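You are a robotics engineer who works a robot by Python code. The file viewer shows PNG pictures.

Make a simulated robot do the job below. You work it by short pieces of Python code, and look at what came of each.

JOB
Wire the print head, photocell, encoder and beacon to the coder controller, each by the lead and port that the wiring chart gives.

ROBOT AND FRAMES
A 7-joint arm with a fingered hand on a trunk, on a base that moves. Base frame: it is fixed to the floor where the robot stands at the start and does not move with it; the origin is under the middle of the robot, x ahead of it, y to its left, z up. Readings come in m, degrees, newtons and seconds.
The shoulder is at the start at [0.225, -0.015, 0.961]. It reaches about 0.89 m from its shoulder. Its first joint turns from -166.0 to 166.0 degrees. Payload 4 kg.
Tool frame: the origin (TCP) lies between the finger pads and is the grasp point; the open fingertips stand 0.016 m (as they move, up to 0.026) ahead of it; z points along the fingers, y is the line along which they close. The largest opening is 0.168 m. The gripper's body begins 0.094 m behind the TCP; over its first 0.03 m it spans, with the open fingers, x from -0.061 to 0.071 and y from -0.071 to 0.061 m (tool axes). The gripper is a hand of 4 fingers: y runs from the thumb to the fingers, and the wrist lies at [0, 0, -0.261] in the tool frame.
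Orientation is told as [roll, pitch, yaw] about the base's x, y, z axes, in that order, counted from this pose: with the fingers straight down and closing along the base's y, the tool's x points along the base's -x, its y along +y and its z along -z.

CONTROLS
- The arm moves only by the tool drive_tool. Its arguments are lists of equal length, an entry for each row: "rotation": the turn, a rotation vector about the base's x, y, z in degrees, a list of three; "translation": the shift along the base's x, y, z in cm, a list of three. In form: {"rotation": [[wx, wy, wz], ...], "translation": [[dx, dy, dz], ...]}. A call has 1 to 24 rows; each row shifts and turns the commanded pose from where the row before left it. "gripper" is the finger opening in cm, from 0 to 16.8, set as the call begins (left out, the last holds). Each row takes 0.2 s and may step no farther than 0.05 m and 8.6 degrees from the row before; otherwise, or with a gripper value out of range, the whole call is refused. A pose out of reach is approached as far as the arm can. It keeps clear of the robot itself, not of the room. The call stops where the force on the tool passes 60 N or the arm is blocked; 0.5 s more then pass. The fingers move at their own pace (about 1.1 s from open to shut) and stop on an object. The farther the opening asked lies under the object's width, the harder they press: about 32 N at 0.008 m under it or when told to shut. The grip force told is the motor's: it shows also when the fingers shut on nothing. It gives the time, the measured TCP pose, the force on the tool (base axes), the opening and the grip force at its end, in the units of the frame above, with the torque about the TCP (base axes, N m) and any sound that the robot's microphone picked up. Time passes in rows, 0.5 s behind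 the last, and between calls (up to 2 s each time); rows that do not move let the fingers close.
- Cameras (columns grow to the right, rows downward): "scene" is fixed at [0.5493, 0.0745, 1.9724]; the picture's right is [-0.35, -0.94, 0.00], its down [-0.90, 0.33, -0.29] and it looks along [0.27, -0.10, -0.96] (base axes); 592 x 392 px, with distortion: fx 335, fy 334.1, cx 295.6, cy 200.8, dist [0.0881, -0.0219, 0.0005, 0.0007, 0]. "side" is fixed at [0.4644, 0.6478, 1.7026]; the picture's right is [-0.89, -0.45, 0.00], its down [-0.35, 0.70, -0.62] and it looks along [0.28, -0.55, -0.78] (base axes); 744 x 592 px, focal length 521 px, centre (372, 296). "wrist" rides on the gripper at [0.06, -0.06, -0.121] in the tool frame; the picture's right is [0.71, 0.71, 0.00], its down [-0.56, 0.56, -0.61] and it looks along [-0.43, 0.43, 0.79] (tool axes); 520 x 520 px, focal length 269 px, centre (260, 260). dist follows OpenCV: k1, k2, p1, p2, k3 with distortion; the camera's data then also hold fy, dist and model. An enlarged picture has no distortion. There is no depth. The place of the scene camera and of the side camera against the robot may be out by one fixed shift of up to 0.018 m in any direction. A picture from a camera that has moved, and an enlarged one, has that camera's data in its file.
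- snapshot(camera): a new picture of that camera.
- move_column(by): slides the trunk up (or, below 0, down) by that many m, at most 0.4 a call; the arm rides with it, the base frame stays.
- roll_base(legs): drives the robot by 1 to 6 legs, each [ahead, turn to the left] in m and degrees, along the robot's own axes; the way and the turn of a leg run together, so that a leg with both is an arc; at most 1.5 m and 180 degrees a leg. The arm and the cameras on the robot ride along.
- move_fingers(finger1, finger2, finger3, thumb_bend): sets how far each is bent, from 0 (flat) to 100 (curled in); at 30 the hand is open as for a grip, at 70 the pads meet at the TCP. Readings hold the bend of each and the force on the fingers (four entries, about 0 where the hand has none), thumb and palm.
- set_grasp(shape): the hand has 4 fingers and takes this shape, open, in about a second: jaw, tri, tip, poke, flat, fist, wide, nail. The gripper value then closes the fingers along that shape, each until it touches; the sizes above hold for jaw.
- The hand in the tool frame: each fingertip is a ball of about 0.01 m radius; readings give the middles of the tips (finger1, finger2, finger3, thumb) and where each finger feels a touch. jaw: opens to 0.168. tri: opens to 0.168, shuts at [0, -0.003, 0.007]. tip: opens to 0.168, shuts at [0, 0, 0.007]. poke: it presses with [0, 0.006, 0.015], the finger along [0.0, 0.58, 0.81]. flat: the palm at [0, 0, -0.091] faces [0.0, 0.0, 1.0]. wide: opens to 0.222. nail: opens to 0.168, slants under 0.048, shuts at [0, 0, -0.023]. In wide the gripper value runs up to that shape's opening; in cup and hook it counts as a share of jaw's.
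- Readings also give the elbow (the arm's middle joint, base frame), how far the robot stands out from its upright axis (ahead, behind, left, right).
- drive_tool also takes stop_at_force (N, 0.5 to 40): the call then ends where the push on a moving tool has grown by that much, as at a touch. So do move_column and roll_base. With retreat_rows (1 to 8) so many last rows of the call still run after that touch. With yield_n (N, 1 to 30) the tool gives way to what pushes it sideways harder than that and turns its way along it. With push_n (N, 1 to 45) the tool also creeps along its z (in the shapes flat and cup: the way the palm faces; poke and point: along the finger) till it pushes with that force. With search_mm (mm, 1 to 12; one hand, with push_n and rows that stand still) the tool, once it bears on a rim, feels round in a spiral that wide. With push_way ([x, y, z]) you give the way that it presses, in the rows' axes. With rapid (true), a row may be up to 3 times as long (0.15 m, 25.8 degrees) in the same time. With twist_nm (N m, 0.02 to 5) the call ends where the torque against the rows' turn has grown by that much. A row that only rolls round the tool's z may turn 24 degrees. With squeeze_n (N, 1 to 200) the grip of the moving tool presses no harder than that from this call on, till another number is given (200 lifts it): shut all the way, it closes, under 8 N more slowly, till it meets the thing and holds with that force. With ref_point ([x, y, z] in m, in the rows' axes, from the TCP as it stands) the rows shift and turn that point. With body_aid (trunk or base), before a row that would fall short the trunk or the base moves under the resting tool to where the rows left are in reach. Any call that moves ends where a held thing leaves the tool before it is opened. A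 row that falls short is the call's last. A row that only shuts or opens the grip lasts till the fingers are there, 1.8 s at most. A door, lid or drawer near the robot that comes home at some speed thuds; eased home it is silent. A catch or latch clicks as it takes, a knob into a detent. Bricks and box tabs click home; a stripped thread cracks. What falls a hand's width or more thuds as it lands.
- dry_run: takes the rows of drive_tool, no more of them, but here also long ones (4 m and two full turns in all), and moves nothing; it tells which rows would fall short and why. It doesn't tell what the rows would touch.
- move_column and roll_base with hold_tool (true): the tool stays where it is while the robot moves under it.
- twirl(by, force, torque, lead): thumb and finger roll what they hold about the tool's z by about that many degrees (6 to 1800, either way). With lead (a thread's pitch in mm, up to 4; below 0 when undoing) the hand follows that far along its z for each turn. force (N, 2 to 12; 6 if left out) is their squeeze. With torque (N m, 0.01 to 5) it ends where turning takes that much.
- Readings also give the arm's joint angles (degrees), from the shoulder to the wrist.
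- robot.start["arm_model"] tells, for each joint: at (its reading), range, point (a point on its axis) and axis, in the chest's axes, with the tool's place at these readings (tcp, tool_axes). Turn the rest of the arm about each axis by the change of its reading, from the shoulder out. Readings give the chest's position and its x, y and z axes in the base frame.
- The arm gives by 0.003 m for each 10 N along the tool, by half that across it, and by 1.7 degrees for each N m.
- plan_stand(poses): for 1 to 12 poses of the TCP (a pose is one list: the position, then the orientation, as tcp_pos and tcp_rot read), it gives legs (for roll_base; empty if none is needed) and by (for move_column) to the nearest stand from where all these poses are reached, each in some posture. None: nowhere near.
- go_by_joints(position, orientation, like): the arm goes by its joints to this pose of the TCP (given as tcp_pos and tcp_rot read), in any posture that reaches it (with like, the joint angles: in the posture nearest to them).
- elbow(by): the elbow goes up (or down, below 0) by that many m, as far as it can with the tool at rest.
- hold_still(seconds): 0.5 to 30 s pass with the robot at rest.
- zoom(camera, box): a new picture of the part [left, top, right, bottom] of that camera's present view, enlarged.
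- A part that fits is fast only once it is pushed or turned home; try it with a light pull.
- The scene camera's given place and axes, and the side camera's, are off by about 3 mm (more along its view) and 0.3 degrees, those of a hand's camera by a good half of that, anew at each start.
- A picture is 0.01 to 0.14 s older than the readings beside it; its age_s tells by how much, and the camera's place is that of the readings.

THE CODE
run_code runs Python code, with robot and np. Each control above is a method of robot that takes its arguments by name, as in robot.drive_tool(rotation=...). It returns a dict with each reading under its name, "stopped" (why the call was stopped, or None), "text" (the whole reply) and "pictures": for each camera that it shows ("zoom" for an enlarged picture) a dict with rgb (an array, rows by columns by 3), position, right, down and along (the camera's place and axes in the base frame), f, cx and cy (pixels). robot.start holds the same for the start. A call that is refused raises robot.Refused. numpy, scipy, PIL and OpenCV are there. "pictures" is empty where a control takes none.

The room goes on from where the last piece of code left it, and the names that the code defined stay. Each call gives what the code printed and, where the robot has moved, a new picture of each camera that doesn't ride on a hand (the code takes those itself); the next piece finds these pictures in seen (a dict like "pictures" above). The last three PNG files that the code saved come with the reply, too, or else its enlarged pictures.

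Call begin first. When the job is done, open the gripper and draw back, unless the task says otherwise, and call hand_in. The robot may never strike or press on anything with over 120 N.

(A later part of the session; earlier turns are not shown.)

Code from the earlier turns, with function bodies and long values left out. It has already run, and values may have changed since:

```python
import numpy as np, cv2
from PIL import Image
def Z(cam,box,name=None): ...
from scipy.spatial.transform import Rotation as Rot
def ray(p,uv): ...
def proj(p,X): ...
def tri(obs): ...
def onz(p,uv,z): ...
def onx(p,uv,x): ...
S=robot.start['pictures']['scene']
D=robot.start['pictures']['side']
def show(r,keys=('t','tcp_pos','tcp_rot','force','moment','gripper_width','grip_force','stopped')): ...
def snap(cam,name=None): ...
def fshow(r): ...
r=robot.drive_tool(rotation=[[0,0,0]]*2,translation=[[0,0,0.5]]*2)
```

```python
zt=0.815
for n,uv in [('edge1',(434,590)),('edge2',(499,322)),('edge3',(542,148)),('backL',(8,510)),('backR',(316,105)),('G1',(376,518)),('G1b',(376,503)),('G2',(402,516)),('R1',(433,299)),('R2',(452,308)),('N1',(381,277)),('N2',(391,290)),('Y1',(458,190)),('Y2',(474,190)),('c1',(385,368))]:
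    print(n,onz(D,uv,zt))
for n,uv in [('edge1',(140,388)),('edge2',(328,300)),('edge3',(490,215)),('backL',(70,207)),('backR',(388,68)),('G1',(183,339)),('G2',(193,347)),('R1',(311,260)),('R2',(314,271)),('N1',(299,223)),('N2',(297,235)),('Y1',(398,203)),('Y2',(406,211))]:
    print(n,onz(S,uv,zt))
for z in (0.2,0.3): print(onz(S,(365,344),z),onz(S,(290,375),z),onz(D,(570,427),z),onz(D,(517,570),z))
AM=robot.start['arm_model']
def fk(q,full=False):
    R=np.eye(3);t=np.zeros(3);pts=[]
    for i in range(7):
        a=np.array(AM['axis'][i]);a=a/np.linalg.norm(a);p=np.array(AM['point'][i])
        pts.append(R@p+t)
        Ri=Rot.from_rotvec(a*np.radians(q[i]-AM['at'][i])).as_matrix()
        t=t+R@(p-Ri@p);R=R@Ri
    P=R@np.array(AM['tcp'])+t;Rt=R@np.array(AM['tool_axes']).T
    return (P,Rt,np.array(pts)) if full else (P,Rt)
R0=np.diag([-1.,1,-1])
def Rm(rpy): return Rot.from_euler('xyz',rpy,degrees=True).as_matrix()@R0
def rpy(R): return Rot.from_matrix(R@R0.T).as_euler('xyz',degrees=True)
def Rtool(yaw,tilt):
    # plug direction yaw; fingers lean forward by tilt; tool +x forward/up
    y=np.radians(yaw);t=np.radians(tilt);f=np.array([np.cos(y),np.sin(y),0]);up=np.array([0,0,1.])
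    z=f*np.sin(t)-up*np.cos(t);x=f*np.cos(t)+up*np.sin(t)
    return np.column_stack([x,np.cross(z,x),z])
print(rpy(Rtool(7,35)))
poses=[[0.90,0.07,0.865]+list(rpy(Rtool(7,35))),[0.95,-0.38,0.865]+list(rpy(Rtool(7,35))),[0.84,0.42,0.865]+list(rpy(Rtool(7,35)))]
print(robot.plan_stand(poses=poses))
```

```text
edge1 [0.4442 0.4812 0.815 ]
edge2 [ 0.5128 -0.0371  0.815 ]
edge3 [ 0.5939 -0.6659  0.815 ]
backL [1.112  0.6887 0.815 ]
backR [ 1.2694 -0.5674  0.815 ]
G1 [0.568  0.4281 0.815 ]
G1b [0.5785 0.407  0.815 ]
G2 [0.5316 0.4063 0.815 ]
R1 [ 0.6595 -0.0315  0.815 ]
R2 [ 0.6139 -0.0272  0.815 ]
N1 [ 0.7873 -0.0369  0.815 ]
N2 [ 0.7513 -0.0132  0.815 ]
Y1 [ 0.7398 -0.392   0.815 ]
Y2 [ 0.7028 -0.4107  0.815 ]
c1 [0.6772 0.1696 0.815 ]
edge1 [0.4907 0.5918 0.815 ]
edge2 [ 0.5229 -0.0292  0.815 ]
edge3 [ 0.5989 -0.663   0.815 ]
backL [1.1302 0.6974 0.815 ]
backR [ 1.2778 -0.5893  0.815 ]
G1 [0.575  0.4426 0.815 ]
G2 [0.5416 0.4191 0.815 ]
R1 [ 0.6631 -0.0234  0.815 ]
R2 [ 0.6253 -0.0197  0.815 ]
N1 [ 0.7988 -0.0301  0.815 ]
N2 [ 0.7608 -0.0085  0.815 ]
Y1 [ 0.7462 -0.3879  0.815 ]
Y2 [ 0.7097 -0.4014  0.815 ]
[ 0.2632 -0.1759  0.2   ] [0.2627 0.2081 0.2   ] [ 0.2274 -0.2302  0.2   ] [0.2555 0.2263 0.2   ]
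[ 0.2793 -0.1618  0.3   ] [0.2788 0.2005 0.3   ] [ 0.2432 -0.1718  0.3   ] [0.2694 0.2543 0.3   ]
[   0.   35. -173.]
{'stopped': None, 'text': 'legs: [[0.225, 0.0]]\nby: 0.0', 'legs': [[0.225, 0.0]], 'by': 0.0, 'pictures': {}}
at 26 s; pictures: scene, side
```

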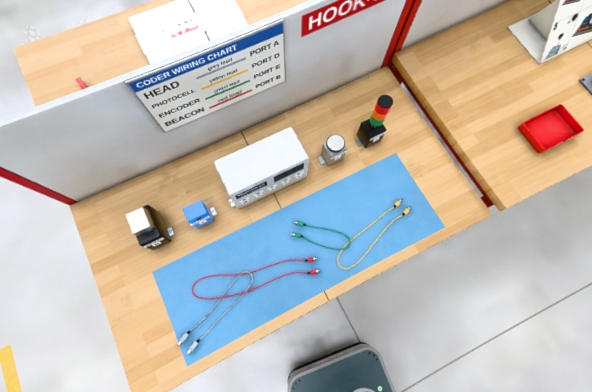

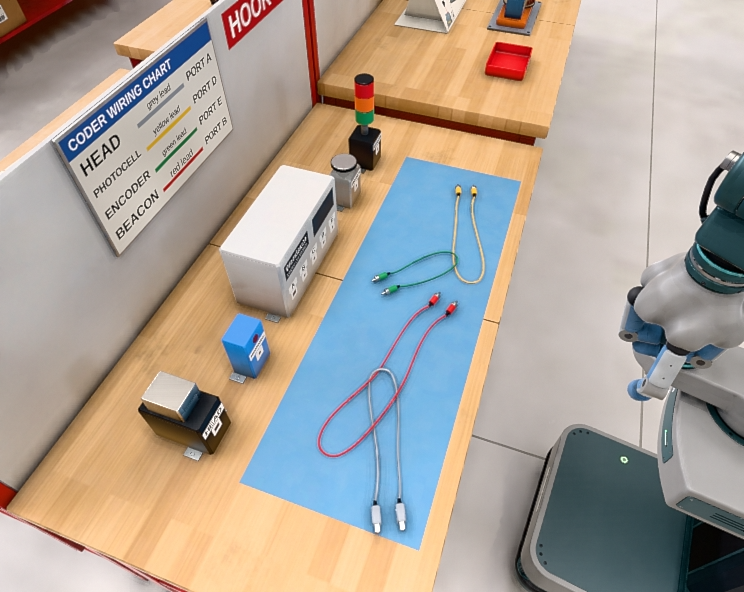

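```python
from scipy.optimize import least_squares
pz=Z('side',[360,240,480,340])
for n,a,b in [('N1',(197,196),(88,240)),('N2',(253,272),(146,319)),('R1',(427,392),(489,309)),('R2',(528,444),(590,360))]:
    A=onz(pz,a,0.823);B=onz(pz,b,0.823);d=B-A;print(n,A,B,np.linalg.norm(d),np.degrees(np.arctan2(d[1],d[0])))
pz=Z('side',[410,170,530,290])
for n,a,b in [('Y1',(316,129),(312,72)),('Y2',(393,131),(388,73))]:
    A=onz(pz,a,0.823);B=onz(pz,b,0.823);d=B-A;print(n,A,B,np.linalg.norm(d),np.degrees(np.arctan2(d[1],d[0])))
pz=Z('side',[330,450,450,550])
for n,a,b in [('G1',(284,299),(297,492)),('G2',(427,286),(445,479))]:
    A=onz(pz,a,0.823);B=onz(pz,b,0.823);d=B-A;print(n,A,B,np.linalg.norm(d),np.degrees(np.arctan2(d[1],d[0])))
lo=np.array(AM['range'])[:,0];hi=np.array(AM['range'])[:,1]
def ik(P,R,chest,hd=0,q0=None,w=0.0005,qref=None):
    Rz=Rot.from_euler('z',hd,degrees=True).as_matrix()
    Pl=Rz.T@(np.array(P)-chest);Rl=Rz.T@R
    mid=(lo+hi)/2;half=(hi-lo)/2
    def res(q):
        p,r=fk(q)
        reg=w*((q-mid)/half)**3 if qref is None else w*(q-qref)/100
        return np.r_[p-Pl,0.2*Rot.from_matrix(r@Rl.T).as_rotvec(),reg]
    s=least_squares(res,np.clip(q0,lo+.1,hi-.1),bounds=(lo,hi),max_nfev=60,x_scale=50)
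    return s.x,np.linalg.norm(s.fun[:6])
T={'N1':([0.795,-0.03,0.83],40),'N2':([0.755,-0.008,0.83],40),'Y1':([0.74,-0.385,0.83],-60),'Y2':([0.705,-0.40,0.83],-60),'R1':([0.66,-0.025,0.83],-105),'R2':([0.62,-0.02,0.83],-105),'G1':([0.57,0.435,0.83],116),'G2':([0.535,0.41,0.83],116),
'A':([0.90,0.12,0.865],7),'E':([0.92,-0.09,0.865],7),'enc':([0.94,-0.24,0.865],7),'bea':([0.96,-0.39,0.865],7),'pho':([0.88,0.27,0.865],7),'head':([0.85,0.43,0.865],7)}
for n,(P,y) in T.items():
    for q0 in ([0,0,30,70,0,30,90],[-50,50,30,70,0,30,90],[50,-50,30,70,0,30,-90]):
        q,e=ik(P,Rtool(y,35),np.array([0.17,0,1.04]),0,np.array(q0,float))
        print(n,np.round(q),round(e,4))
```

```text
N1 [ 0.7707 -0.0504  0.823 ] [ 0.7976 -0.0126  0.823 ] 0.04640405498283132 54.570788182944305
N2 [ 0.7362 -0.0263  0.823 ] [0.7617 0.0115 0.823 ] 0.04553434914962962 55.94932942839591
R1 [ 0.6572 -0.0038  0.823 ] [ 0.6518 -0.0492  0.823 ] 0.0457242324142613 -96.7717538630567
R2 [0.6164 0.0014 0.823 ] [ 0.6103 -0.0437  0.823 ] 0.04552191791993963 -97.59747415073494
Y1 [ 0.7273 -0.3612  0.823 ] [ 0.7453 -0.4025  0.823 ] 0.045053051489777514 -66.45792434997918
Y2 [ 0.6915 -0.3775  0.823 ] [ 0.7094 -0.4197  0.823 ] 0.04581497562652905 -66.90749233150747
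G1 [0.5805 0.4062 0.823 ] [0.555  0.4496 0.823 ] 0.0503061667066767 120.52102565621905
G2 [0.5466 0.3852 0.823 ] [0.521  0.4288 0.823 ] 0.050550720531777955 120.38523950061126
N1 [ 63. -62.  33. 109. -22.  10.  59.] 0.0
N1 [-27.  68.  33. 111. -38.  24.  29.] 0.0
N1 [ 73. -74.  37. 100. -22.  13.  61.] 0.0
N2 [ 70. -74.  30. 114. -20.   6.  62.] 0.0
N2 [-37.  81.  30. 116. -39.  24.  25.] 0.0
N2 [ 82. -87.  35. 105. -19.  10.  64.] 0.0
Y1 [ -1.  42.  31. 110.  10.   5. 104.] 0.0
Y1 [-15.  61.  37. 101.   8.   9. 100.] 0.0
Y1 [  71.  -46.   81.    2.  -84.  107. -149.] 0.0886
Y2 [ -0.  48.  29. 114.   7.   2. 100.] 0.0
Y2 [-13.  64.  34. 105.   5.   6.  97.] 0.0
Y2 [  81.  -55.   81.    2.  -84.  107. -150.] 0.0894
R1 [-89.  87.  56.  68.  59.  50. 148.] 0.0
R1 [-89.  87.  56.  68.  59.  50. 148.] 0.0
R1 [  19.  -57.   32.  113.   41.   57. -158.] 0.0
R2 [-97.  94.  51.  78.  55.  48. 155.] 0.0
R2 [-97.  95.  51.  78.  55.  48. 154.] 0.0
R2 [  26.  -69.   29.  117.   36.   59. -150.] 0.0
G1 [ -2. -42.  35. 106. -36.  22.  37.] 0.0
G1 [-65.  49.  34. 109. -43.  34.  16.] 0.0
G1 [  5. -51.  38. 102. -36.  23.  40.] 0.0
G2 [  1. -48.  30. 116. -34.  17.  36.] 0.0
G2 [-77.  66.  32. 114. -43.  36.  10.] 0.0
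G2 [ 14. -64.  34. 107. -34.  19.  41.] 0.0
A [-16.   6.  25. 112.   1.   8.  92.] 0.0
A [-53.  59.  35.  94.  -7.  16.  82.] 0.0
A [ 47. -78.  44.  79.  15.  24. 104.] 0.0
E [ -5.  26.  31. 103. -16.  14.  70.] 0.0
E [-21.  48.  35.  95. -20.  19.  68.] 0.0
E [ 38. -37.  33.  98.  -5.  14.  84.] 0.0
enc [ 16.  16.  42.  82. -23.  25.  67.] 0.0
enc [  1.  37.  46.  75. -27.  29.  65.] 0.0
enc [ 25.   4.  42.  84. -21.  23.  69.] 0.0
bea [ 38.   1.  75.  22. -38.  49.  81.] 0.005
bea [ 38.   1.  75.  22. -38.  49.  81.] 0.005
bea [ 38.   1.  75.  22. -38.  49.  81.] 0.005
pho [-30.   2.  30. 103.  12.  13. 104.] 0.0
pho [-60.  44.  37.  92.   5.  17.  95.] 0.0
pho [ 24. -70.  46.  75.  24.  28. 112.] 0.0
head [-49.   8.  44.  80.  21.  25. 110.] 0.0
head [-69.  34.  49.  71.  17.  28. 105.] 0.0
head [ -3. -54.  56.  57.  34.  37. 113.] 0.0
at 26 s; pictures: 048_zoom.png, 049_zoom.png, 050_zoom.png
```

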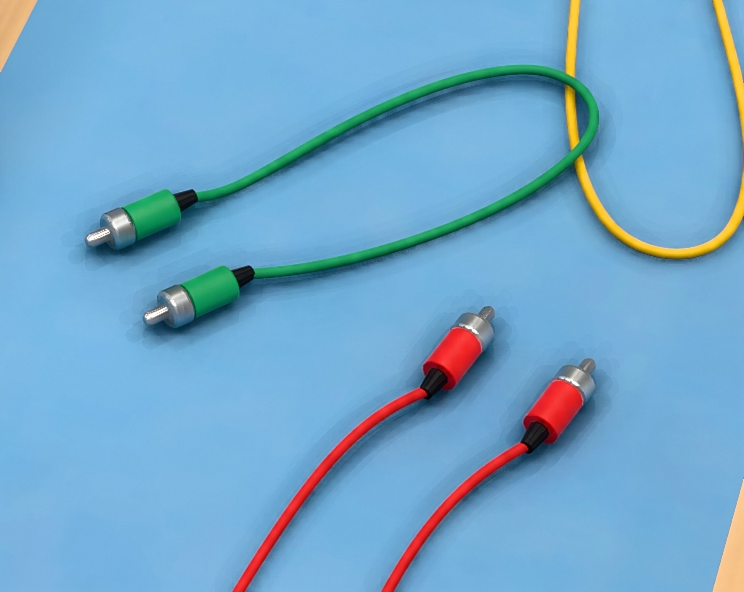

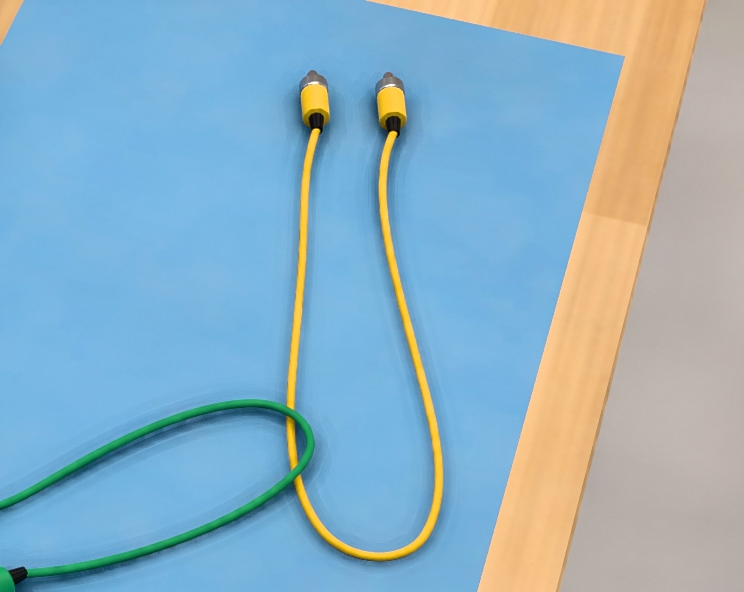

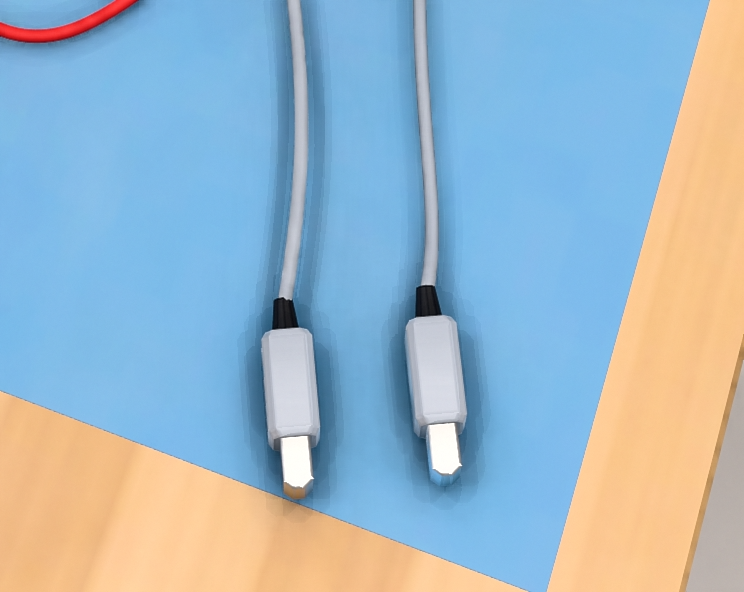

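```python
r=robot.roll_base(legs=[[0.15,0]]);print(r['text'])
```

```text
t: 27.4
tcp_pos: [0.4732, 0.2182, 1.1671]
tcp_rot: [0.0, 0.0, -0.1]
force: [1.1, -0.3, 0.1]
moment: [-0.01, -0.02, 0.03]
gripper_width: 0.0394
grip_force: 0.0
shape: fingers
bend: [89.0, 57.0, 100.0, 56.0]
finger forces: [0.1, 0.1, 0.1, 0.1, 0.0, 0.0]
fingertips: [[-0.0161, -0.0006, -0.0287], [-0.0004, 0.0375, 0.0055], [0.0221, 0.0001, -0.0566], [0.0005, -0.0355, 0.0056]]
joint angles: [4.5, -72.5, -10.4, 82.5, 0.0, 107.9, -22.0]
elbow: [0.373, -0.0216, 1.3045]
trunk travel left (down, up): [-0.525, 0.065]
robot x, y, heading: [0.1539, -0.005, -0.1]
stands out: [0.378, 0.255, 0.301, 0.267]
chest position: [0.1525, -0.0004, 1.0408]
chest axes: [[1.0, -0.0028, -0.0005], [0.0028, 1.0, -0.0001], [0.0005, 0.0001, 1.0]]
at 27 s; pictures: scene, side
```

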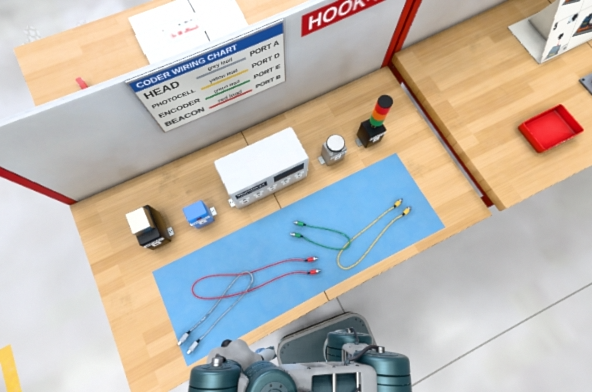

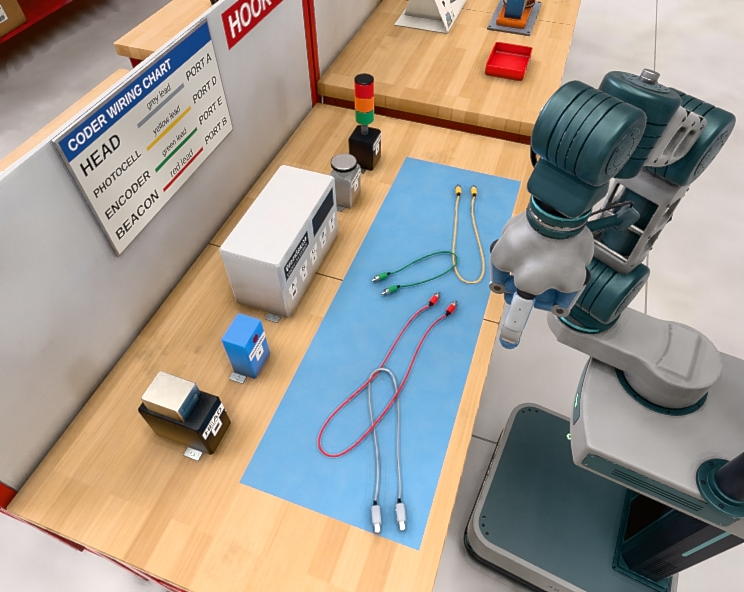

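```python
print(onz(D,(548,318),0.92),onz(D,(570,455),0.86),onz(D,(588,360),0.86))
r=robot.roll_base(legs=[[0.035,0]]);show(r);print(r['stands out'],r['chest position'])
r=robot.move_fingers(finger1=45);r=robot.move_fingers(finger3=45);fshow(r)
r=robot.move_fingers(finger1=100);r=robot.hold_still(seconds=1);fshow(r)
r=robot.move_fingers(finger3=95);r=robot.hold_still(seconds=1);fshow(r)
snap('wrist','a.png')
last=r
def pose(r=None):
    r=r or last
    return np.array(r['tcp_pos']),Rm(r['tcp_rot'])
def rows_to(P,R,step=0.03,rstep=6,frm=None):
    p,Rc=frm or pose()
    d=np.array(P)-p;w=np.degrees(Rot.from_matrix(R@Rc.T).as_rotvec())
    n=max(1,int(np.ceil(max(np.linalg.norm(d)/step,np.linalg.norm(w)/rstep))))
    return [list(map(float,w/n))]*n,[list(map(float,100*d/n))]*n
def moveto(P,R=None,step=0.03,rstep=6,**kw):
    global last
    if R is None: R=pose()[1]
    ro,tr=rows_to(P,R,step,rstep)
    for i in range(0,len(ro),24):
        last=robot.drive_tool(rotation=ro[i:i+24],translation=tr[i:i+24],**kw)
        if last['stopped']: print('STOP',last['stopped']);break
    return last
def rel(d,n=1,**kw):
    global last
    last=robot.drive_tool(rotation=[[0,0,0]]*n,translation=[list(map(float,100*np.array(d)/n))]*n,**kw)
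    return last
def still(s=0.5):
    global last
    last=robot.hold_still(seconds=s);return last
def fing(**kw):
    global last
    last=robot.move_fingers(**kw);return last
def byj(P,R,like):
    global last
    last=robot.go_by_joints(position=list(map(float,P)),orientation=list(map(float,rpy(R))),like=list(map(float,like)));return last
P=[0.76,0.05,1.08]
q,e=ik(P,Rtool(7,35),np.array(last['chest position']),0,np.array([0,0,0,90,0,40,90.]));print(q,e)
r=byj(P,Rtool(7,35),q);print(r['text'])
snap('wrist','b.png')
```

```text
[ 0.4289 -0.0057  0.92  ] [0.3196 0.2048 0.86  ] [0.3335 0.0064 0.86  ]
{'t': 28.6, 'tcp_pos': [0.508, 0.2168, 1.1671], 'tcp_rot': [0.0, 0.0, -0.1], 'force': [1.3, -0.2, 0.5], 'moment': [-0.01, 0.02, -0.02], 'gripper_width': 0.0394, 'grip_force': 0.1, 'stopped': None}
[0.378, 0.255, 0.301, 0.267] [0.1882, 0.0011, 1.0407]
bend [45.0, 57.0, 75.0, 56.0] tips [[0.0612, 0.0001, 0.0069], [-0.0004, 0.0375, 0.0055], [-0.0063, 0.0, -0.0085], [0.0005, -0.0355, 0.0056]] ff [0.0, 0.0, 0.1, 0.1, 0.1, 0.1] w 0.0569 fingers None
bend [96.0, 57.0, 45.0, 56.0] tips [[-0.022, 0.0001, -0.0446], [-0.0004, 0.0375, 0.0055], [-0.0619, 0.0, 0.0069], [0.0005, -0.0355, 0.0056]] ff [0.1, 0.0, 0.1, 0.0, 0.0, 0.0] w 0.0512 fingers None
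bend [100.0, 57.0, 88.0, 56.0] tips [[-0.0247, -0.0003, -0.0559], [-0.0004, 0.0375, 0.0055], [0.0139, -0.0001, -0.0291], [0.0005, -0.0355, 0.0056]] ff [0.0, 0.0, 0.0, 0.0, 0.0, 0.0] w 0.0611 fingers None
[ 11.3748 -33.4536 -24.6488 121.9459  12.8767  47.9175  92.8126] 4.652087623188491e-06
t: 38.1
tcp_pos: [0.7592, 0.0512, 1.0808]
tcp_rot: [-0.4, 35.1, -173.4]
force: [0.3, 0.8, -0.5]
moment: [0.01, -0.02, 0.01]
gripper_width: 0.0616
grip_force: 0.0
shape: fingers
bend: [100.0, 57.0, 88.0, 56.0]
finger forces: [0.0, 0.0, 0.1, 0.0, 0.0, 0.0]
fingertips: [[-0.0234, -0.0002, -0.0558], [-0.0004, 0.0375, 0.0055], [0.0154, 0.0002, -0.0291], [0.0005, -0.0355, 0.0056]]
joint angles: [10.8, -32.6, -24.7, 122.2, 12.3, 47.8, 93.3]
elbow: [0.3359, -0.0596, 1.2946]
trunk travel left (down, up): [-0.525, 0.065]
robot x, y, heading: [0.1884, 0.0012, -0.3]
stands out: [0.596, 0.255, 0.267, 0.267]
chest position: [0.1883, 0.0, 1.0413]
chest axes: [[1.0, -0.0027, 0.0001], [0.0027, 1.0, 0.0], [-0.0001, 0.0, 1.0]]
at 38 s; pictures: scene, side, a.png, b.png
```

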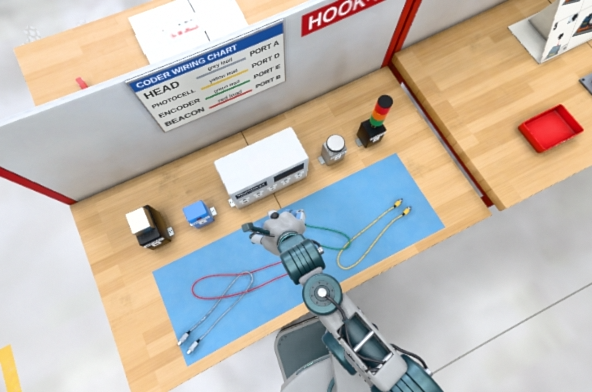

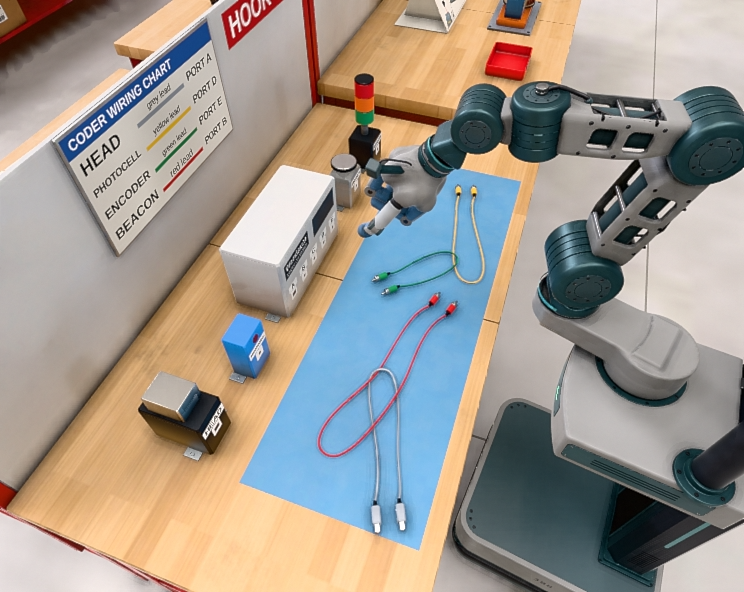

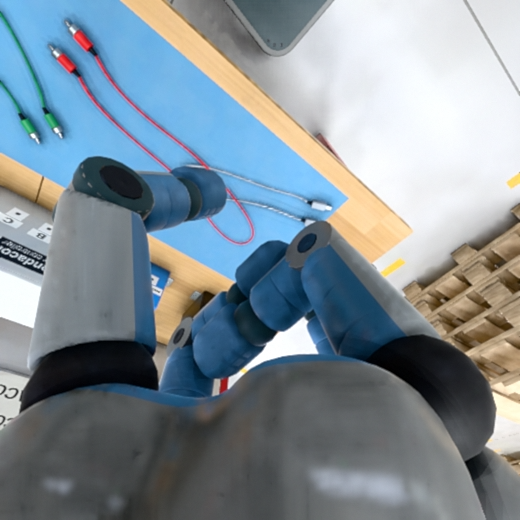

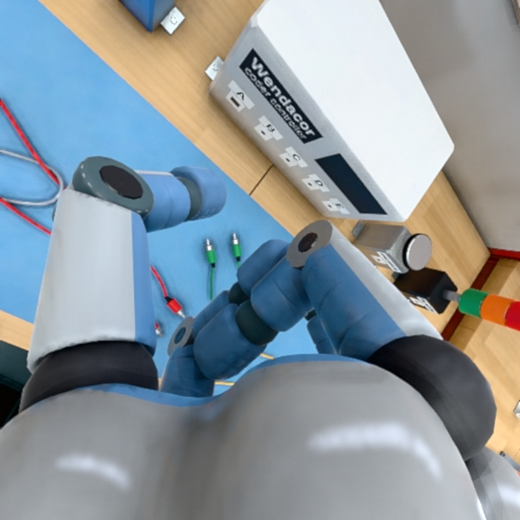

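```python
RP=Rtool(7.1,35)
views=[]
for P in ([0.82,0.08,0.92],[0.82,-0.01,0.89],[0.83,-0.11,0.92]):
    moveto(P,RP);still(0.5);show(last);print(last['joint angles'])
    views.append(snap('wrist'))
for v,n in zip(views,'abc'): Image.fromarray(v['rgb']).resize((1040,1040),Image.LANCZOS).save(n+'.png')
```

```text
{'t': 40.2, 'tcp_pos': [0.8184, 0.0787, 0.9171], 'tcp_rot': [0.4, 34.6, -172.4], 'force': [0.3, 0.0, -0.2], 'moment': [0.04, 0.01, -0.03], 'gripper_width': 0.0616, 'grip_force': 0.0, 'stopped': None}
[8.3, -29.0, 1.5, 132.3, 7.9, 12.3, 99.0]
{'t': 41.9, 'tcp_pos': [0.8234, -0.0104, 0.8905], 'tcp_rot': [0.3, 35.3, -172.5], 'force': [-1.3, -0.1, -1.3], 'moment': [0.01, -0.01, -0.01], 'gripper_width': 0.0615, 'grip_force': 0.0, 'stopped': None}
[19.9, -25.8, 4.9, 134.9, -0.7, 4.9, 88.7]
{'t': 43.6, 'tcp_pos': [0.8271, -0.1101, 0.9222], 'tcp_rot': [-0.3, 35.1, -173.2], 'force': [-0.3, 0.1, -0.6], 'moment': [-0.01, -0.01, 0.0], 'gripper_width': 0.0615, 'grip_force': 0.0, 'stopped': None}
[31.7, -21.1, 4.8, 127.6, -10.5, 13.7, 78.0]
at 44 s; pictures: scene, side, a.png, b.png, c.png
```

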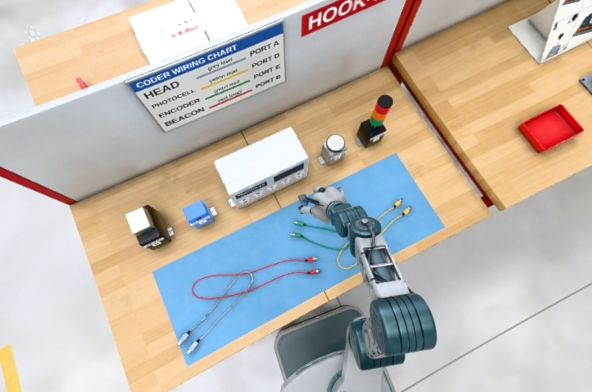

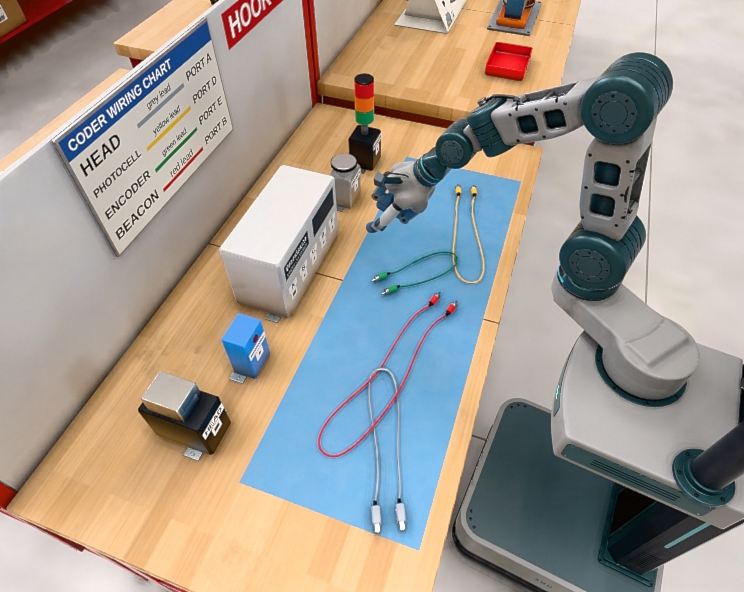

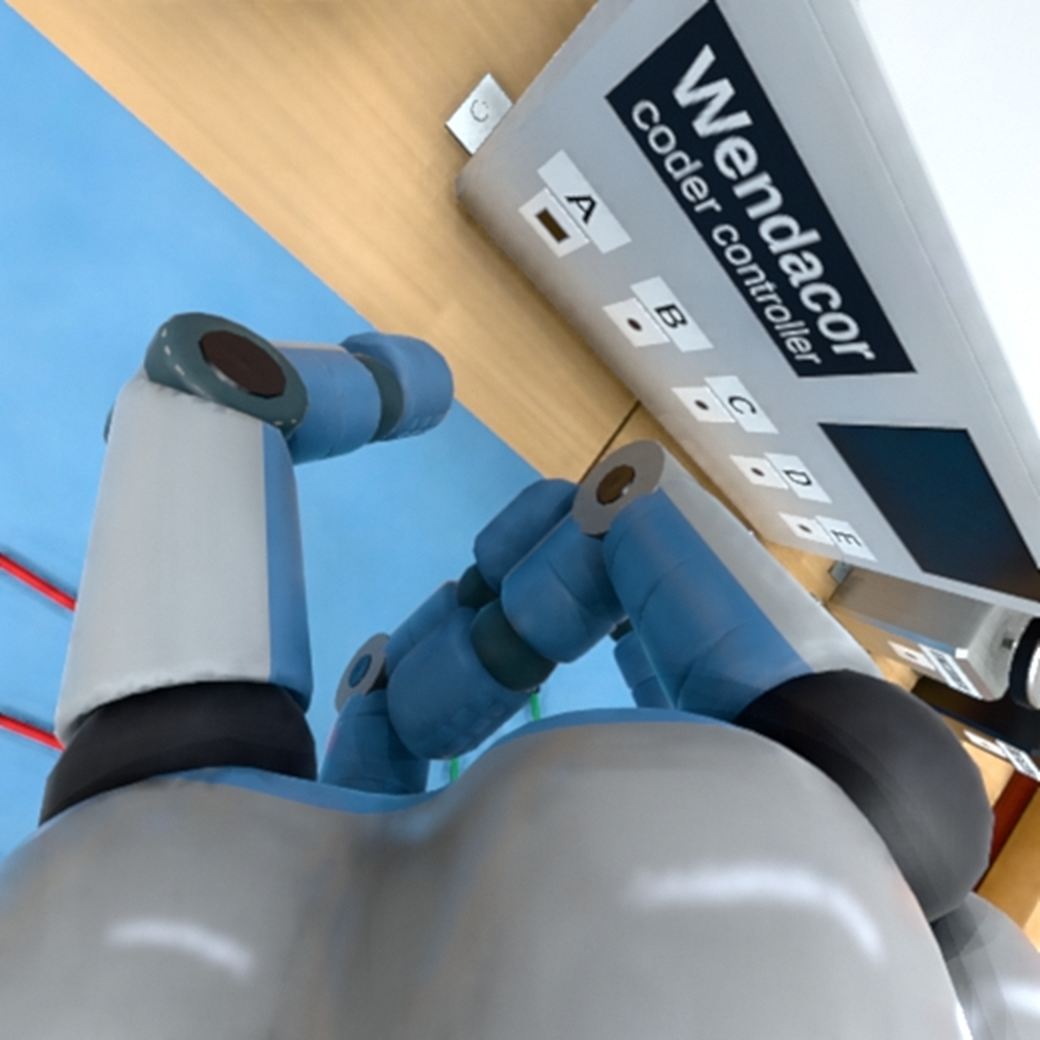

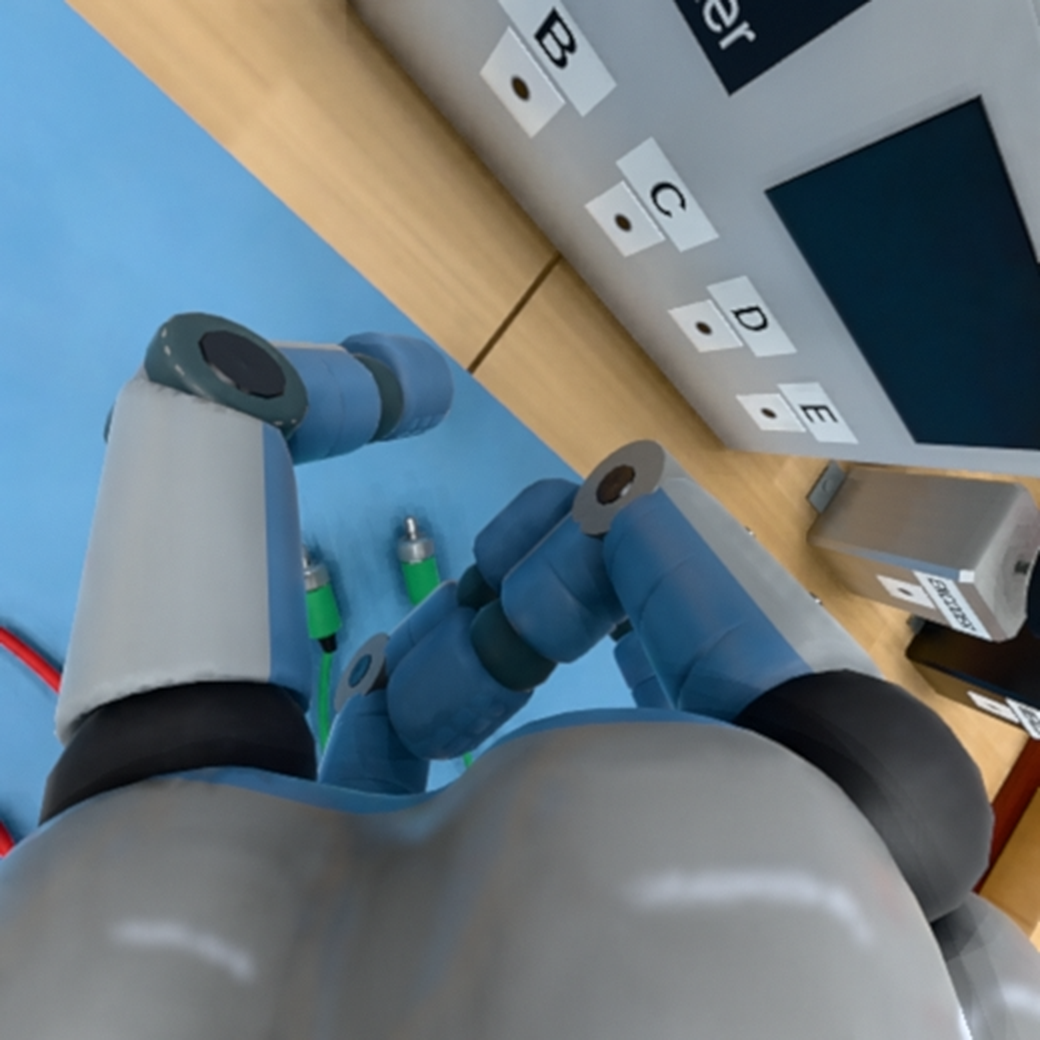

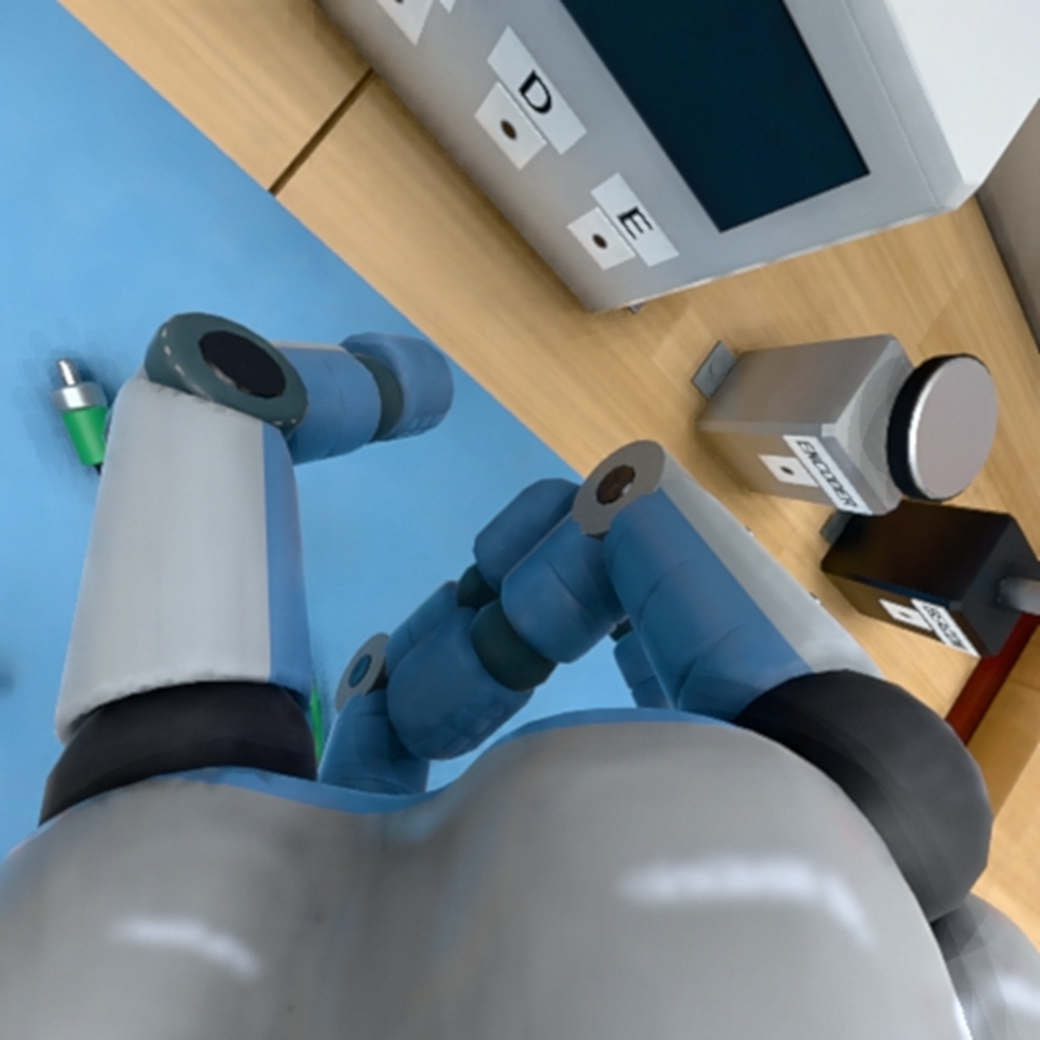

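```python
def blob(p,uv,rad=6,thr=0.5):
    g=p['rgb'].astype(float).mean(2);u,v=uv
    x0,y0=max(0,int(round(u-rad))),max(0,int(round(v-rad)))
    w=g[y0:y0+2*rad+1,x0:x0+2*rad+1]
    bg=np.percentile(w,70);mn=w.min()
    a=np.clip((bg-w)/(bg-mn),0,1);m=(a>0.25).astype(np.uint8)
    n,lab=cv2.connectedComponents(m)
    l=lab[np.unravel_index(np.argmin(w+0.0*a+2*np.hypot(*(np.mgrid[:w.shape[0],:w.shape[1]]-rad))),w.shape)]
    a=np.clip(a*1.3,0,1)*(lab==l);yy,xx=np.mgrid[:w.shape[0],:w.shape[1]]
    return np.array([x0+(a*xx).sum()/a.sum()+0.5,y0+(a*yy).sum()/a.sum()+0.5])
pk={'B':[(634,324),(521,88),None],'C':[(701,405),(624,222),None],'D':[(758,472),(704,328),(508,130)],'E':[(806,529),(768,413),(600,241)],'enc':[None,(906,591),(788,471)]}
PORT={}
for n,l in pk.items():
    obs=[(v,blob(v,np.array(u)/2,5)) for v,u in zip(views,l) if u]
    PORT[n],e=tri(obs);print(n,PORT[n],e,[o[1] for o in obs])
print(tri([(views[1],(410/2,520/2)),(views[2],(64/2,361/2))]))
print(tri([(views[1],(469/2,372/2)),(views[2],(272/2,193/2))]))
for v in views: print(v['position'],v['along'])
for i in range(3):
    show(still(1))
for d in ([0,0,0.005],[0,0,-0.005],[0.005,0,0],[-0.005,0,0],[0,0.005,0],[0,-0.005,0],[0,0.001,0],[0,0.001,0],[0,0.001,0]):
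    show(rel(d),('tcp_pos','tcp_rot'));show(still(0.5),('tcp_pos','tcp_rot'))
```

```text
B [0.9189 0.0646 0.8505] [0.0003 0.0003] [array([317.2139, 162.366 ]), array([260.3143,  44.3689])]
C [0.925  0.0133 0.8505] [0.0003 0.0003] [array([350.767 , 202.5303]), array([311.5766, 111.4428])]
D [ 0.9309 -0.0382  0.8504] [0.0001 0.0006 0.0006] [array([378.8037, 236.0238]), array([351.9338, 164.183 ]), array([254.3863,  64.9581])]
E [ 0.9372 -0.0896  0.8501] [0.     0.0006 0.0006] [array([402.3705, 264.2729]), array([384.2914, 206.6276]), array([299.8478, 120.6727])]
enc [ 0.9559 -0.2442  0.8495] [0.0008 0.0008] [array([452.5293, 295.9772]), array([393.4835, 235.2932])]
(array([ 0.7848, -0.0036,  0.87  ]), array([0.0138, 0.0138]))
(array([0.8613, 0.0058, 0.8008]), array([0.0005, 0.0005]))
[0.7923 0.1377 1.05  ] [ 0.1473 -0.4254 -0.8929]
[0.7946 0.0474 1.0243] [ 0.1564 -0.4224 -0.8928]
[ 0.7994 -0.0521  1.0539] [ 0.1476 -0.4162 -0.8972]
{'t': 44.6, 'tcp_pos': [0.8272, -0.11, 0.9222], 'tcp_rot': [-0.3, 35.1, -173.2], 'force': [-0.4, 0.5, 0.2], 'moment': [-0.01, -0.04, 0.04], 'gripper_width': 0.0615, 'grip_force': 0.2, 'stopped': None}
{'t': 45.6, 'tcp_pos': [0.8272, -0.11, 0.9222], 'tcp_rot': [-0.3, 35.1, -173.2], 'force': [-1.0, -0.4, -0.1], 'moment': [0.02, -0.02, 0.02], 'gripper_width': 0.0615, 'grip_force': 0.1, 'stopped': None}
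{'t': 46.6, 'tcp_pos': [0.8272, -0.11, 0.9222], 'tcp_rot': [-0.3, 35.1, -173.2], 'force': [-0.3, 0.2, -0.4], 'moment': [0.03, -0.02, 0.02], 'gripper_width': 0.0615, 'grip_force': 0.1, 'stopped': None}
{'tcp_pos': [0.8281, -0.1109, 0.9255], 'tcp_rot': [-0.3, 35.1, -173.2]}
{'tcp_pos': [0.8282, -0.1108, 0.9254], 'tcp_rot': [-0.3, 35.1, -173.2]}
{'tcp_pos': [0.829, -0.1101, 0.9219], 'tcp_rot': [-0.3, 35.1, -173.2]}
{'tcp_pos': [0.8287, -0.11, 0.9223], 'tcp_rot': [-0.3, 35.1, -173.2]}
{'tcp_pos': [0.8331, -0.1091, 0.9207], 'tcp_rot': [-0.3, 35.1, -173.2]}
{'tcp_pos': [0.8327, -0.1095, 0.9202], 'tcp_rot': [-0.3, 35.1, -173.2]}
{'tcp_pos': [0.8275, -0.1103, 0.9199], 'tcp_rot': [-0.3, 35.1, -173.2]}
{'tcp_pos': [0.8279, -0.1104, 0.9199], 'tcp_rot': [-0.3, 35.1, -173.2]}
{'tcp_pos': [0.8287, -0.1058, 0.9203], 'tcp_rot': [-0.3, 35.1, -173.2]}
{'tcp_pos': [0.8287, -0.1057, 0.9204], 'tcp_rot': [-0.3, 35.1, -173.2]}
{'tcp_pos': [0.8287, -0.1107, 0.9199], 'tcp_rot': [-0.4, 35.1, -173.2]}
{'tcp_pos': [0.8285, -0.1108, 0.92], 'tcp_rot': [-0.3, 35.1, -173.2]}
{'tcp_pos': [0.828, -0.1097, 0.9207], 'tcp_rot': [-0.3, 35.1, -173.2]}
{'tcp_pos': [0.8281, -0.1096, 0.9207], 'tcp_rot': [-0.3, 35.1, -173.2]}
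{'tcp_pos': [0.8285, -0.108, 0.9202], 'tcp_rot': [-0.3, 35.1, -173.2]}
{'tcp_pos': [0.8285, -0.108, 0.9201], 'tcp_rot': [-0.3, 35.1, -173.2]}
{'tcp_pos': [0.8282, -0.1079, 0.9206], 'tcp_rot': [-0.3, 35.1, -173.2]}
{'tcp_pos': [0.8283, -0.1079, 0.9207], 'tcp_rot': [-0.3, 35.1, -173.2]}
at 56 s; pictures: scene, side
```

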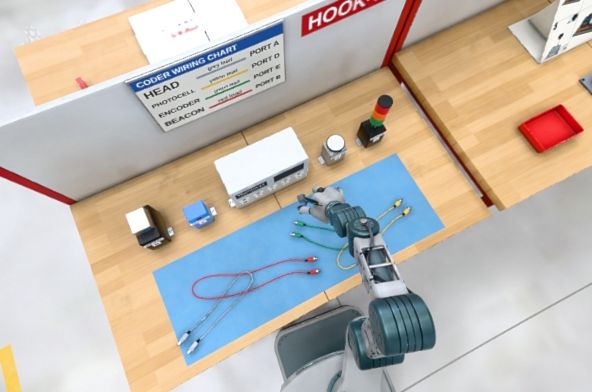

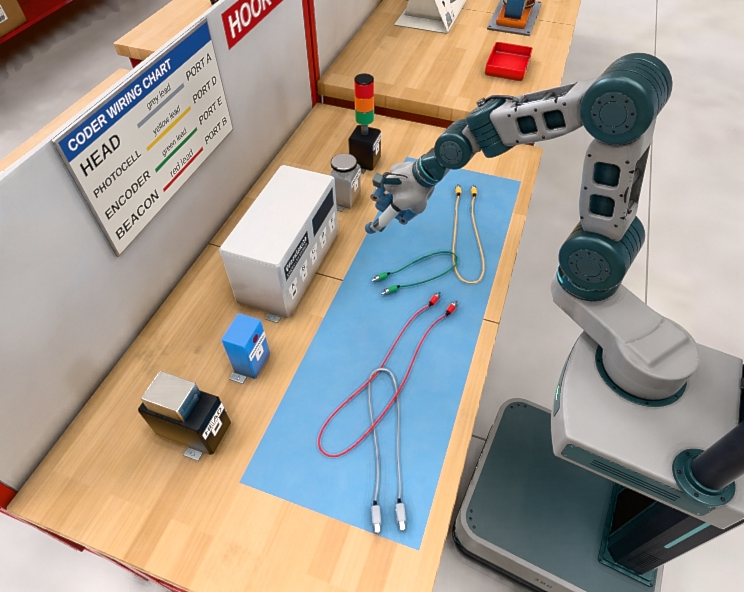

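```python
from PIL import ImageDraw
TILT=35;YP=6.8;RP=Rtool(YP,TILT);ZT=0.801
PC=np.array([0,0,0.007])
def fvec(y): return np.array([np.cos(np.radians(y)),np.sin(np.radians(y)),0.])
def lvec(y): return fvec(y+90)
UP=np.array([0,0,1.])
def tcp_for(C,R): return np.array(C)-R@PC
def pinch():
    p,R=pose();return p+R@PC
def goto(C,R,tol=0.0012,tries=3,**kw):
    P=tcp_for(C,R)
    moveto(P,R,**kw)
    for i in range(tries):
        if last['stopped']: break
        p,Rc=pose()
        if np.linalg.norm(p-P)<tol and np.degrees(Rot.from_matrix(R@Rc.T).magnitude())<0.6: break
        moveto(P,R,**kw)
    return last
def wz(X,half=45,cam='wrist'):
    p=snap(cam);u,v=proj(p,X);H,W=p['rgb'].shape[:2]
    hx=half*W/H if cam!='wrist' else half
    u=np.clip(u,hx,W-hx);v=np.clip(v,half,H-half)
    return Z(cam,[int(u-hx),int(v-half),int(u-hx)+int(2*hx),int(v-half)+2*half])
def rect(p,C,ex,ey,half=0.035,n=700,name=None,grid=0.005):
    s=(np.arange(n)+0.5-n/2)/n*2*half
    X=np.array(C)[None,None]+s[None,:,None]*ex[None,None]-s[:,None,None]*ey[None,None]-p['position']
    z=X@p['along'];u=p['cx']+p['f']*(X@p['right'])/z-0.5;v=p['cy']+p['f']*(X@p['down'])/z-0.5
    im=cv2.remap(p['rgb'],u.astype(np.float32),v.astype(np.float32),cv2.INTER_CUBIC)
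    if name:
        I=Image.fromarray(im);d=ImageDraw.Draw(I,'RGBA');k=int(half/grid)
        for i in range(-k,k+1):
            a=n/2+i*grid/half*n/2;c=(255,0,255,200) if i==0 else (0,0,0,60)
            d.line([a,0,a,n],fill=c);d.line([0,a,n,a],fill=c)
            d.text((a+2,2),str(round(i*grid*1000)),fill=(0,0,0,255));d.text((2,a+1),str(round(-i*grid*1000)),fill=(0,0,0,255))
        I.save(name)
    return im
def topview(C,yaw,name,half=0.035,zh=70):
    p=wz(C,zh);rect(p,C,-lvec(yaw),fvec(yaw),half=half,name=name);return p
C=np.array([0.783,-0.038,ZT+0.0075]);yaw=55
R=Rtool(yaw,TILT)
q,e=ik(tcp_for(C,R),R,np.array(last['chest position']),0,np.array(last['joint angles']));print(q,e)
goto(C+[0,0,0.09]-0.02*fvec(yaw),R);show(last);print(last['joint angles'])
fing(finger2=64,thumb_bend=64);fshow(still())
goto(C+[0,0,0.04]-0.02*fvec(yaw),R);show(last);print(last['joint angles'])
p1=topview(C,yaw,'a.png');snap('wrist','b.png')
```

```text
[ 51.5309 -39.1143  32.1555 116.7585 -32.9975  13.5538  35.5637] 7.92994436163386e-06
{'t': 57.9, 'tcp_pos': [0.7689, -0.0571, 0.904], 'tcp_rot': [0.2, 34.8, -124.8], 'force': [-0.3, 0.9, 0.0], 'moment': [-0.01, 0.01, -0.04], 'gripper_width': 0.0615, 'grip_force': 0.0, 'stopped': None}
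[45.8, -27.5, 15.6, 119.4, -38.1, 27.7, 39.8]
bend [100.0, 64.0, 88.0, 63.0] tips [[-0.0234, -0.0002, -0.0558], [0.0001, 0.0226, 0.0062], [0.0154, 0.0002, -0.0291], [0.0004, -0.0231, 0.0069]] ff [0.1, 0.0, 0.1, 0.1, 0.0, 0.0] w 0.0554 fingers None
{'t': 60.7, 'tcp_pos': [0.7694, -0.0585, 0.8543], 'tcp_rot': [0.1, 34.8, -124.9], 'force': [-0.5, 0.6, -0.9], 'moment': [0.02, -0.03, 0.03], 'gripper_width': 0.0554, 'grip_force': 0.0, 'stopped': None}
[45.4, -27.2, 22.9, 121.6, -35.6, 20.1, 33.8]
at 61 s; pictures: scene, side, a.png, b.png
```

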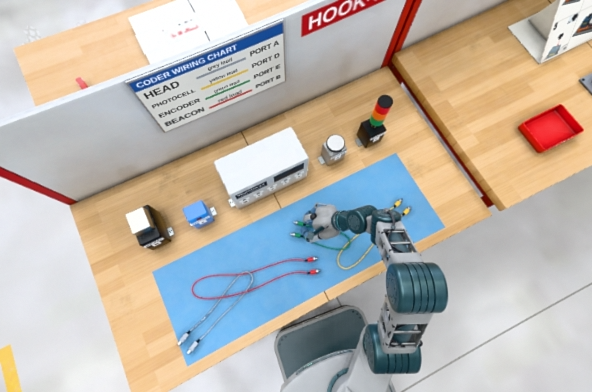

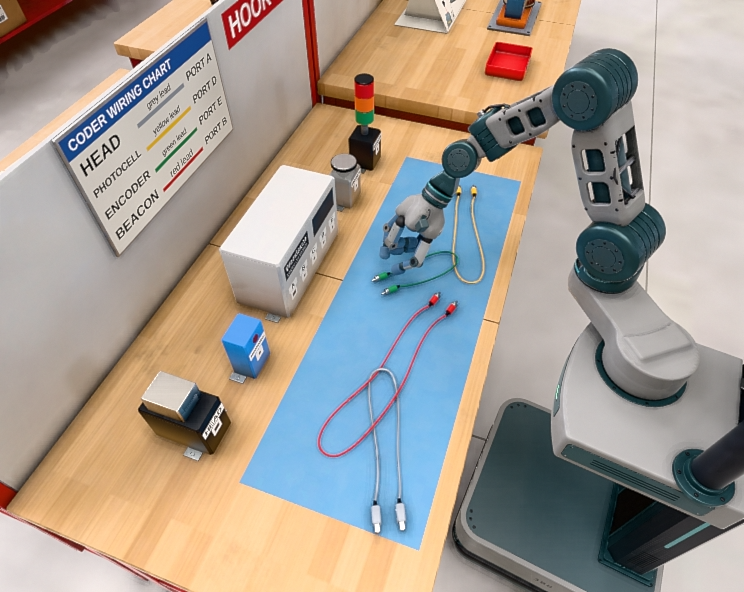

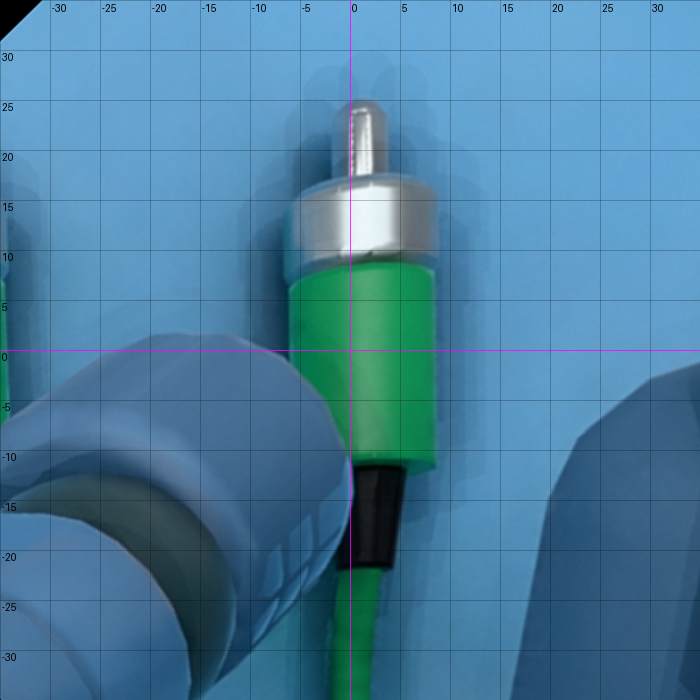

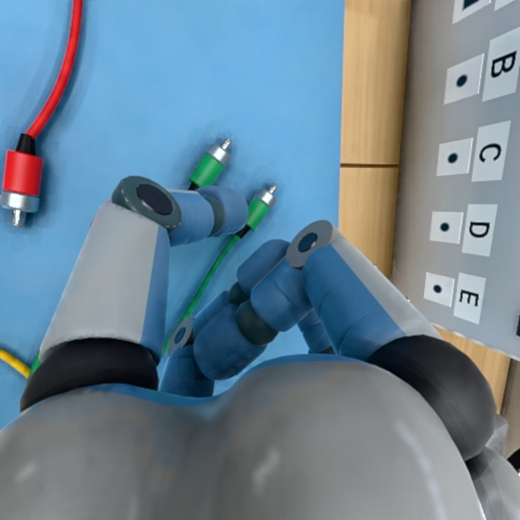

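```python
views.append(snap('wrist'))
C=C-0.003*fvec(yaw)-0.0012*lvec(yaw);yaw=55.5;R=Rtool(yaw,TILT)
goto(C+[0,0,0.025],R);show(last)
goto(C+[0,0,0.010],R,step=0.008);show(last);fshow(last)
r=rel([0,0,-0.012],n=12,stop_at_force=2.0);show(r);fshow(r);print(pinch())
show(still());fshow(last)
p1=topview(C,yaw,'a.png');snap('wrist','b.png')
pz=wz(C,35,'side');Image.fromarray(pz['rgb']).save('c.png')
```

```text
{'t': 62.8, 'tcp_pos': [0.7801, -0.0442, 0.8393], 'tcp_rot': [0.0, 35.2, -124.6], 'force': [-0.1, 0.1, -0.4], 'moment': [0.0, 0.01, 0.0], 'gripper_width': 0.0554, 'grip_force': 0.0, 'stopped': None}
{'t': 65.2, 'tcp_pos': [0.7782, -0.0452, 0.8249], 'tcp_rot': [0.0, 35.0, -124.1], 'force': [-0.3, 0.0, -0.8], 'moment': [0.0, -0.02, 0.01], 'gripper_width': 0.0554, 'grip_force': 0.0, 'stopped': None}
bend [100.0, 64.0, 88.0, 63.0] tips [[-0.0234, -0.0002, -0.0558], [0.0001, 0.0226, 0.0062], [0.0154, 0.0002, -0.0291], [0.0004, -0.0231, 0.0069]] ff [0.0, 0.0, 0.0, 0.0, 0.0, 0.0] w 0.0554 fingers None
{'t': 67.7, 'tcp_pos': [0.7798, -0.0445, 0.8176], 'tcp_rot': [0.0, 35.1, -124.1], 'force': [-0.1, -0.4, 0.6], 'moment': [0.01, -0.03, 0.01], 'gripper_width': 0.0554, 'grip_force': 0.4, 'stopped': "stopped in row 10: the force on the tool changed by as much as was asked; the commanded pose now lies on the row's line, as far along as the tool got"}
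bend [100.0, 64.0, 88.0, 63.0] tips [[-0.0234, -0.0002, -0.0558], [0.0005, 0.0221, 0.0071], [0.0154, 0.0002, -0.0291], [0.0004, -0.0231, 0.0069]] ff [0.1, 0.7, 0.0, 0.0, 0.1, 0.1] w 0.0554 fingers stopped in row 10: the force on the tool changed by as much as was asked; the commanded pose now lies on the row's line, as far along as the tool got
[ 0.7821 -0.0412  0.8119]
{'t': 68.2, 'tcp_pos': [0.7798, -0.0445, 0.8177], 'tcp_rot': [0.0, 35.1, -124.1], 'force': [1.3, -0.3, 0.5], 'moment': [0.01, -0.04, 0.02], 'gripper_width': 0.0554, 'grip_force': 0.2, 'stopped': None}
bend [100.0, 64.0, 88.0, 63.0] tips [[-0.0234, -0.0002, -0.0558], [0.0005, 0.0221, 0.0071], [0.0154, 0.0002, -0.0291], [0.0004, -0.0231, 0.0069]] ff [0.0, 0.6, 0.1, 0.0, 0.0, 0.0] w 0.0554 fingers None
at 68 s; pictures: scene, side, a.png, b.png, c.png
```

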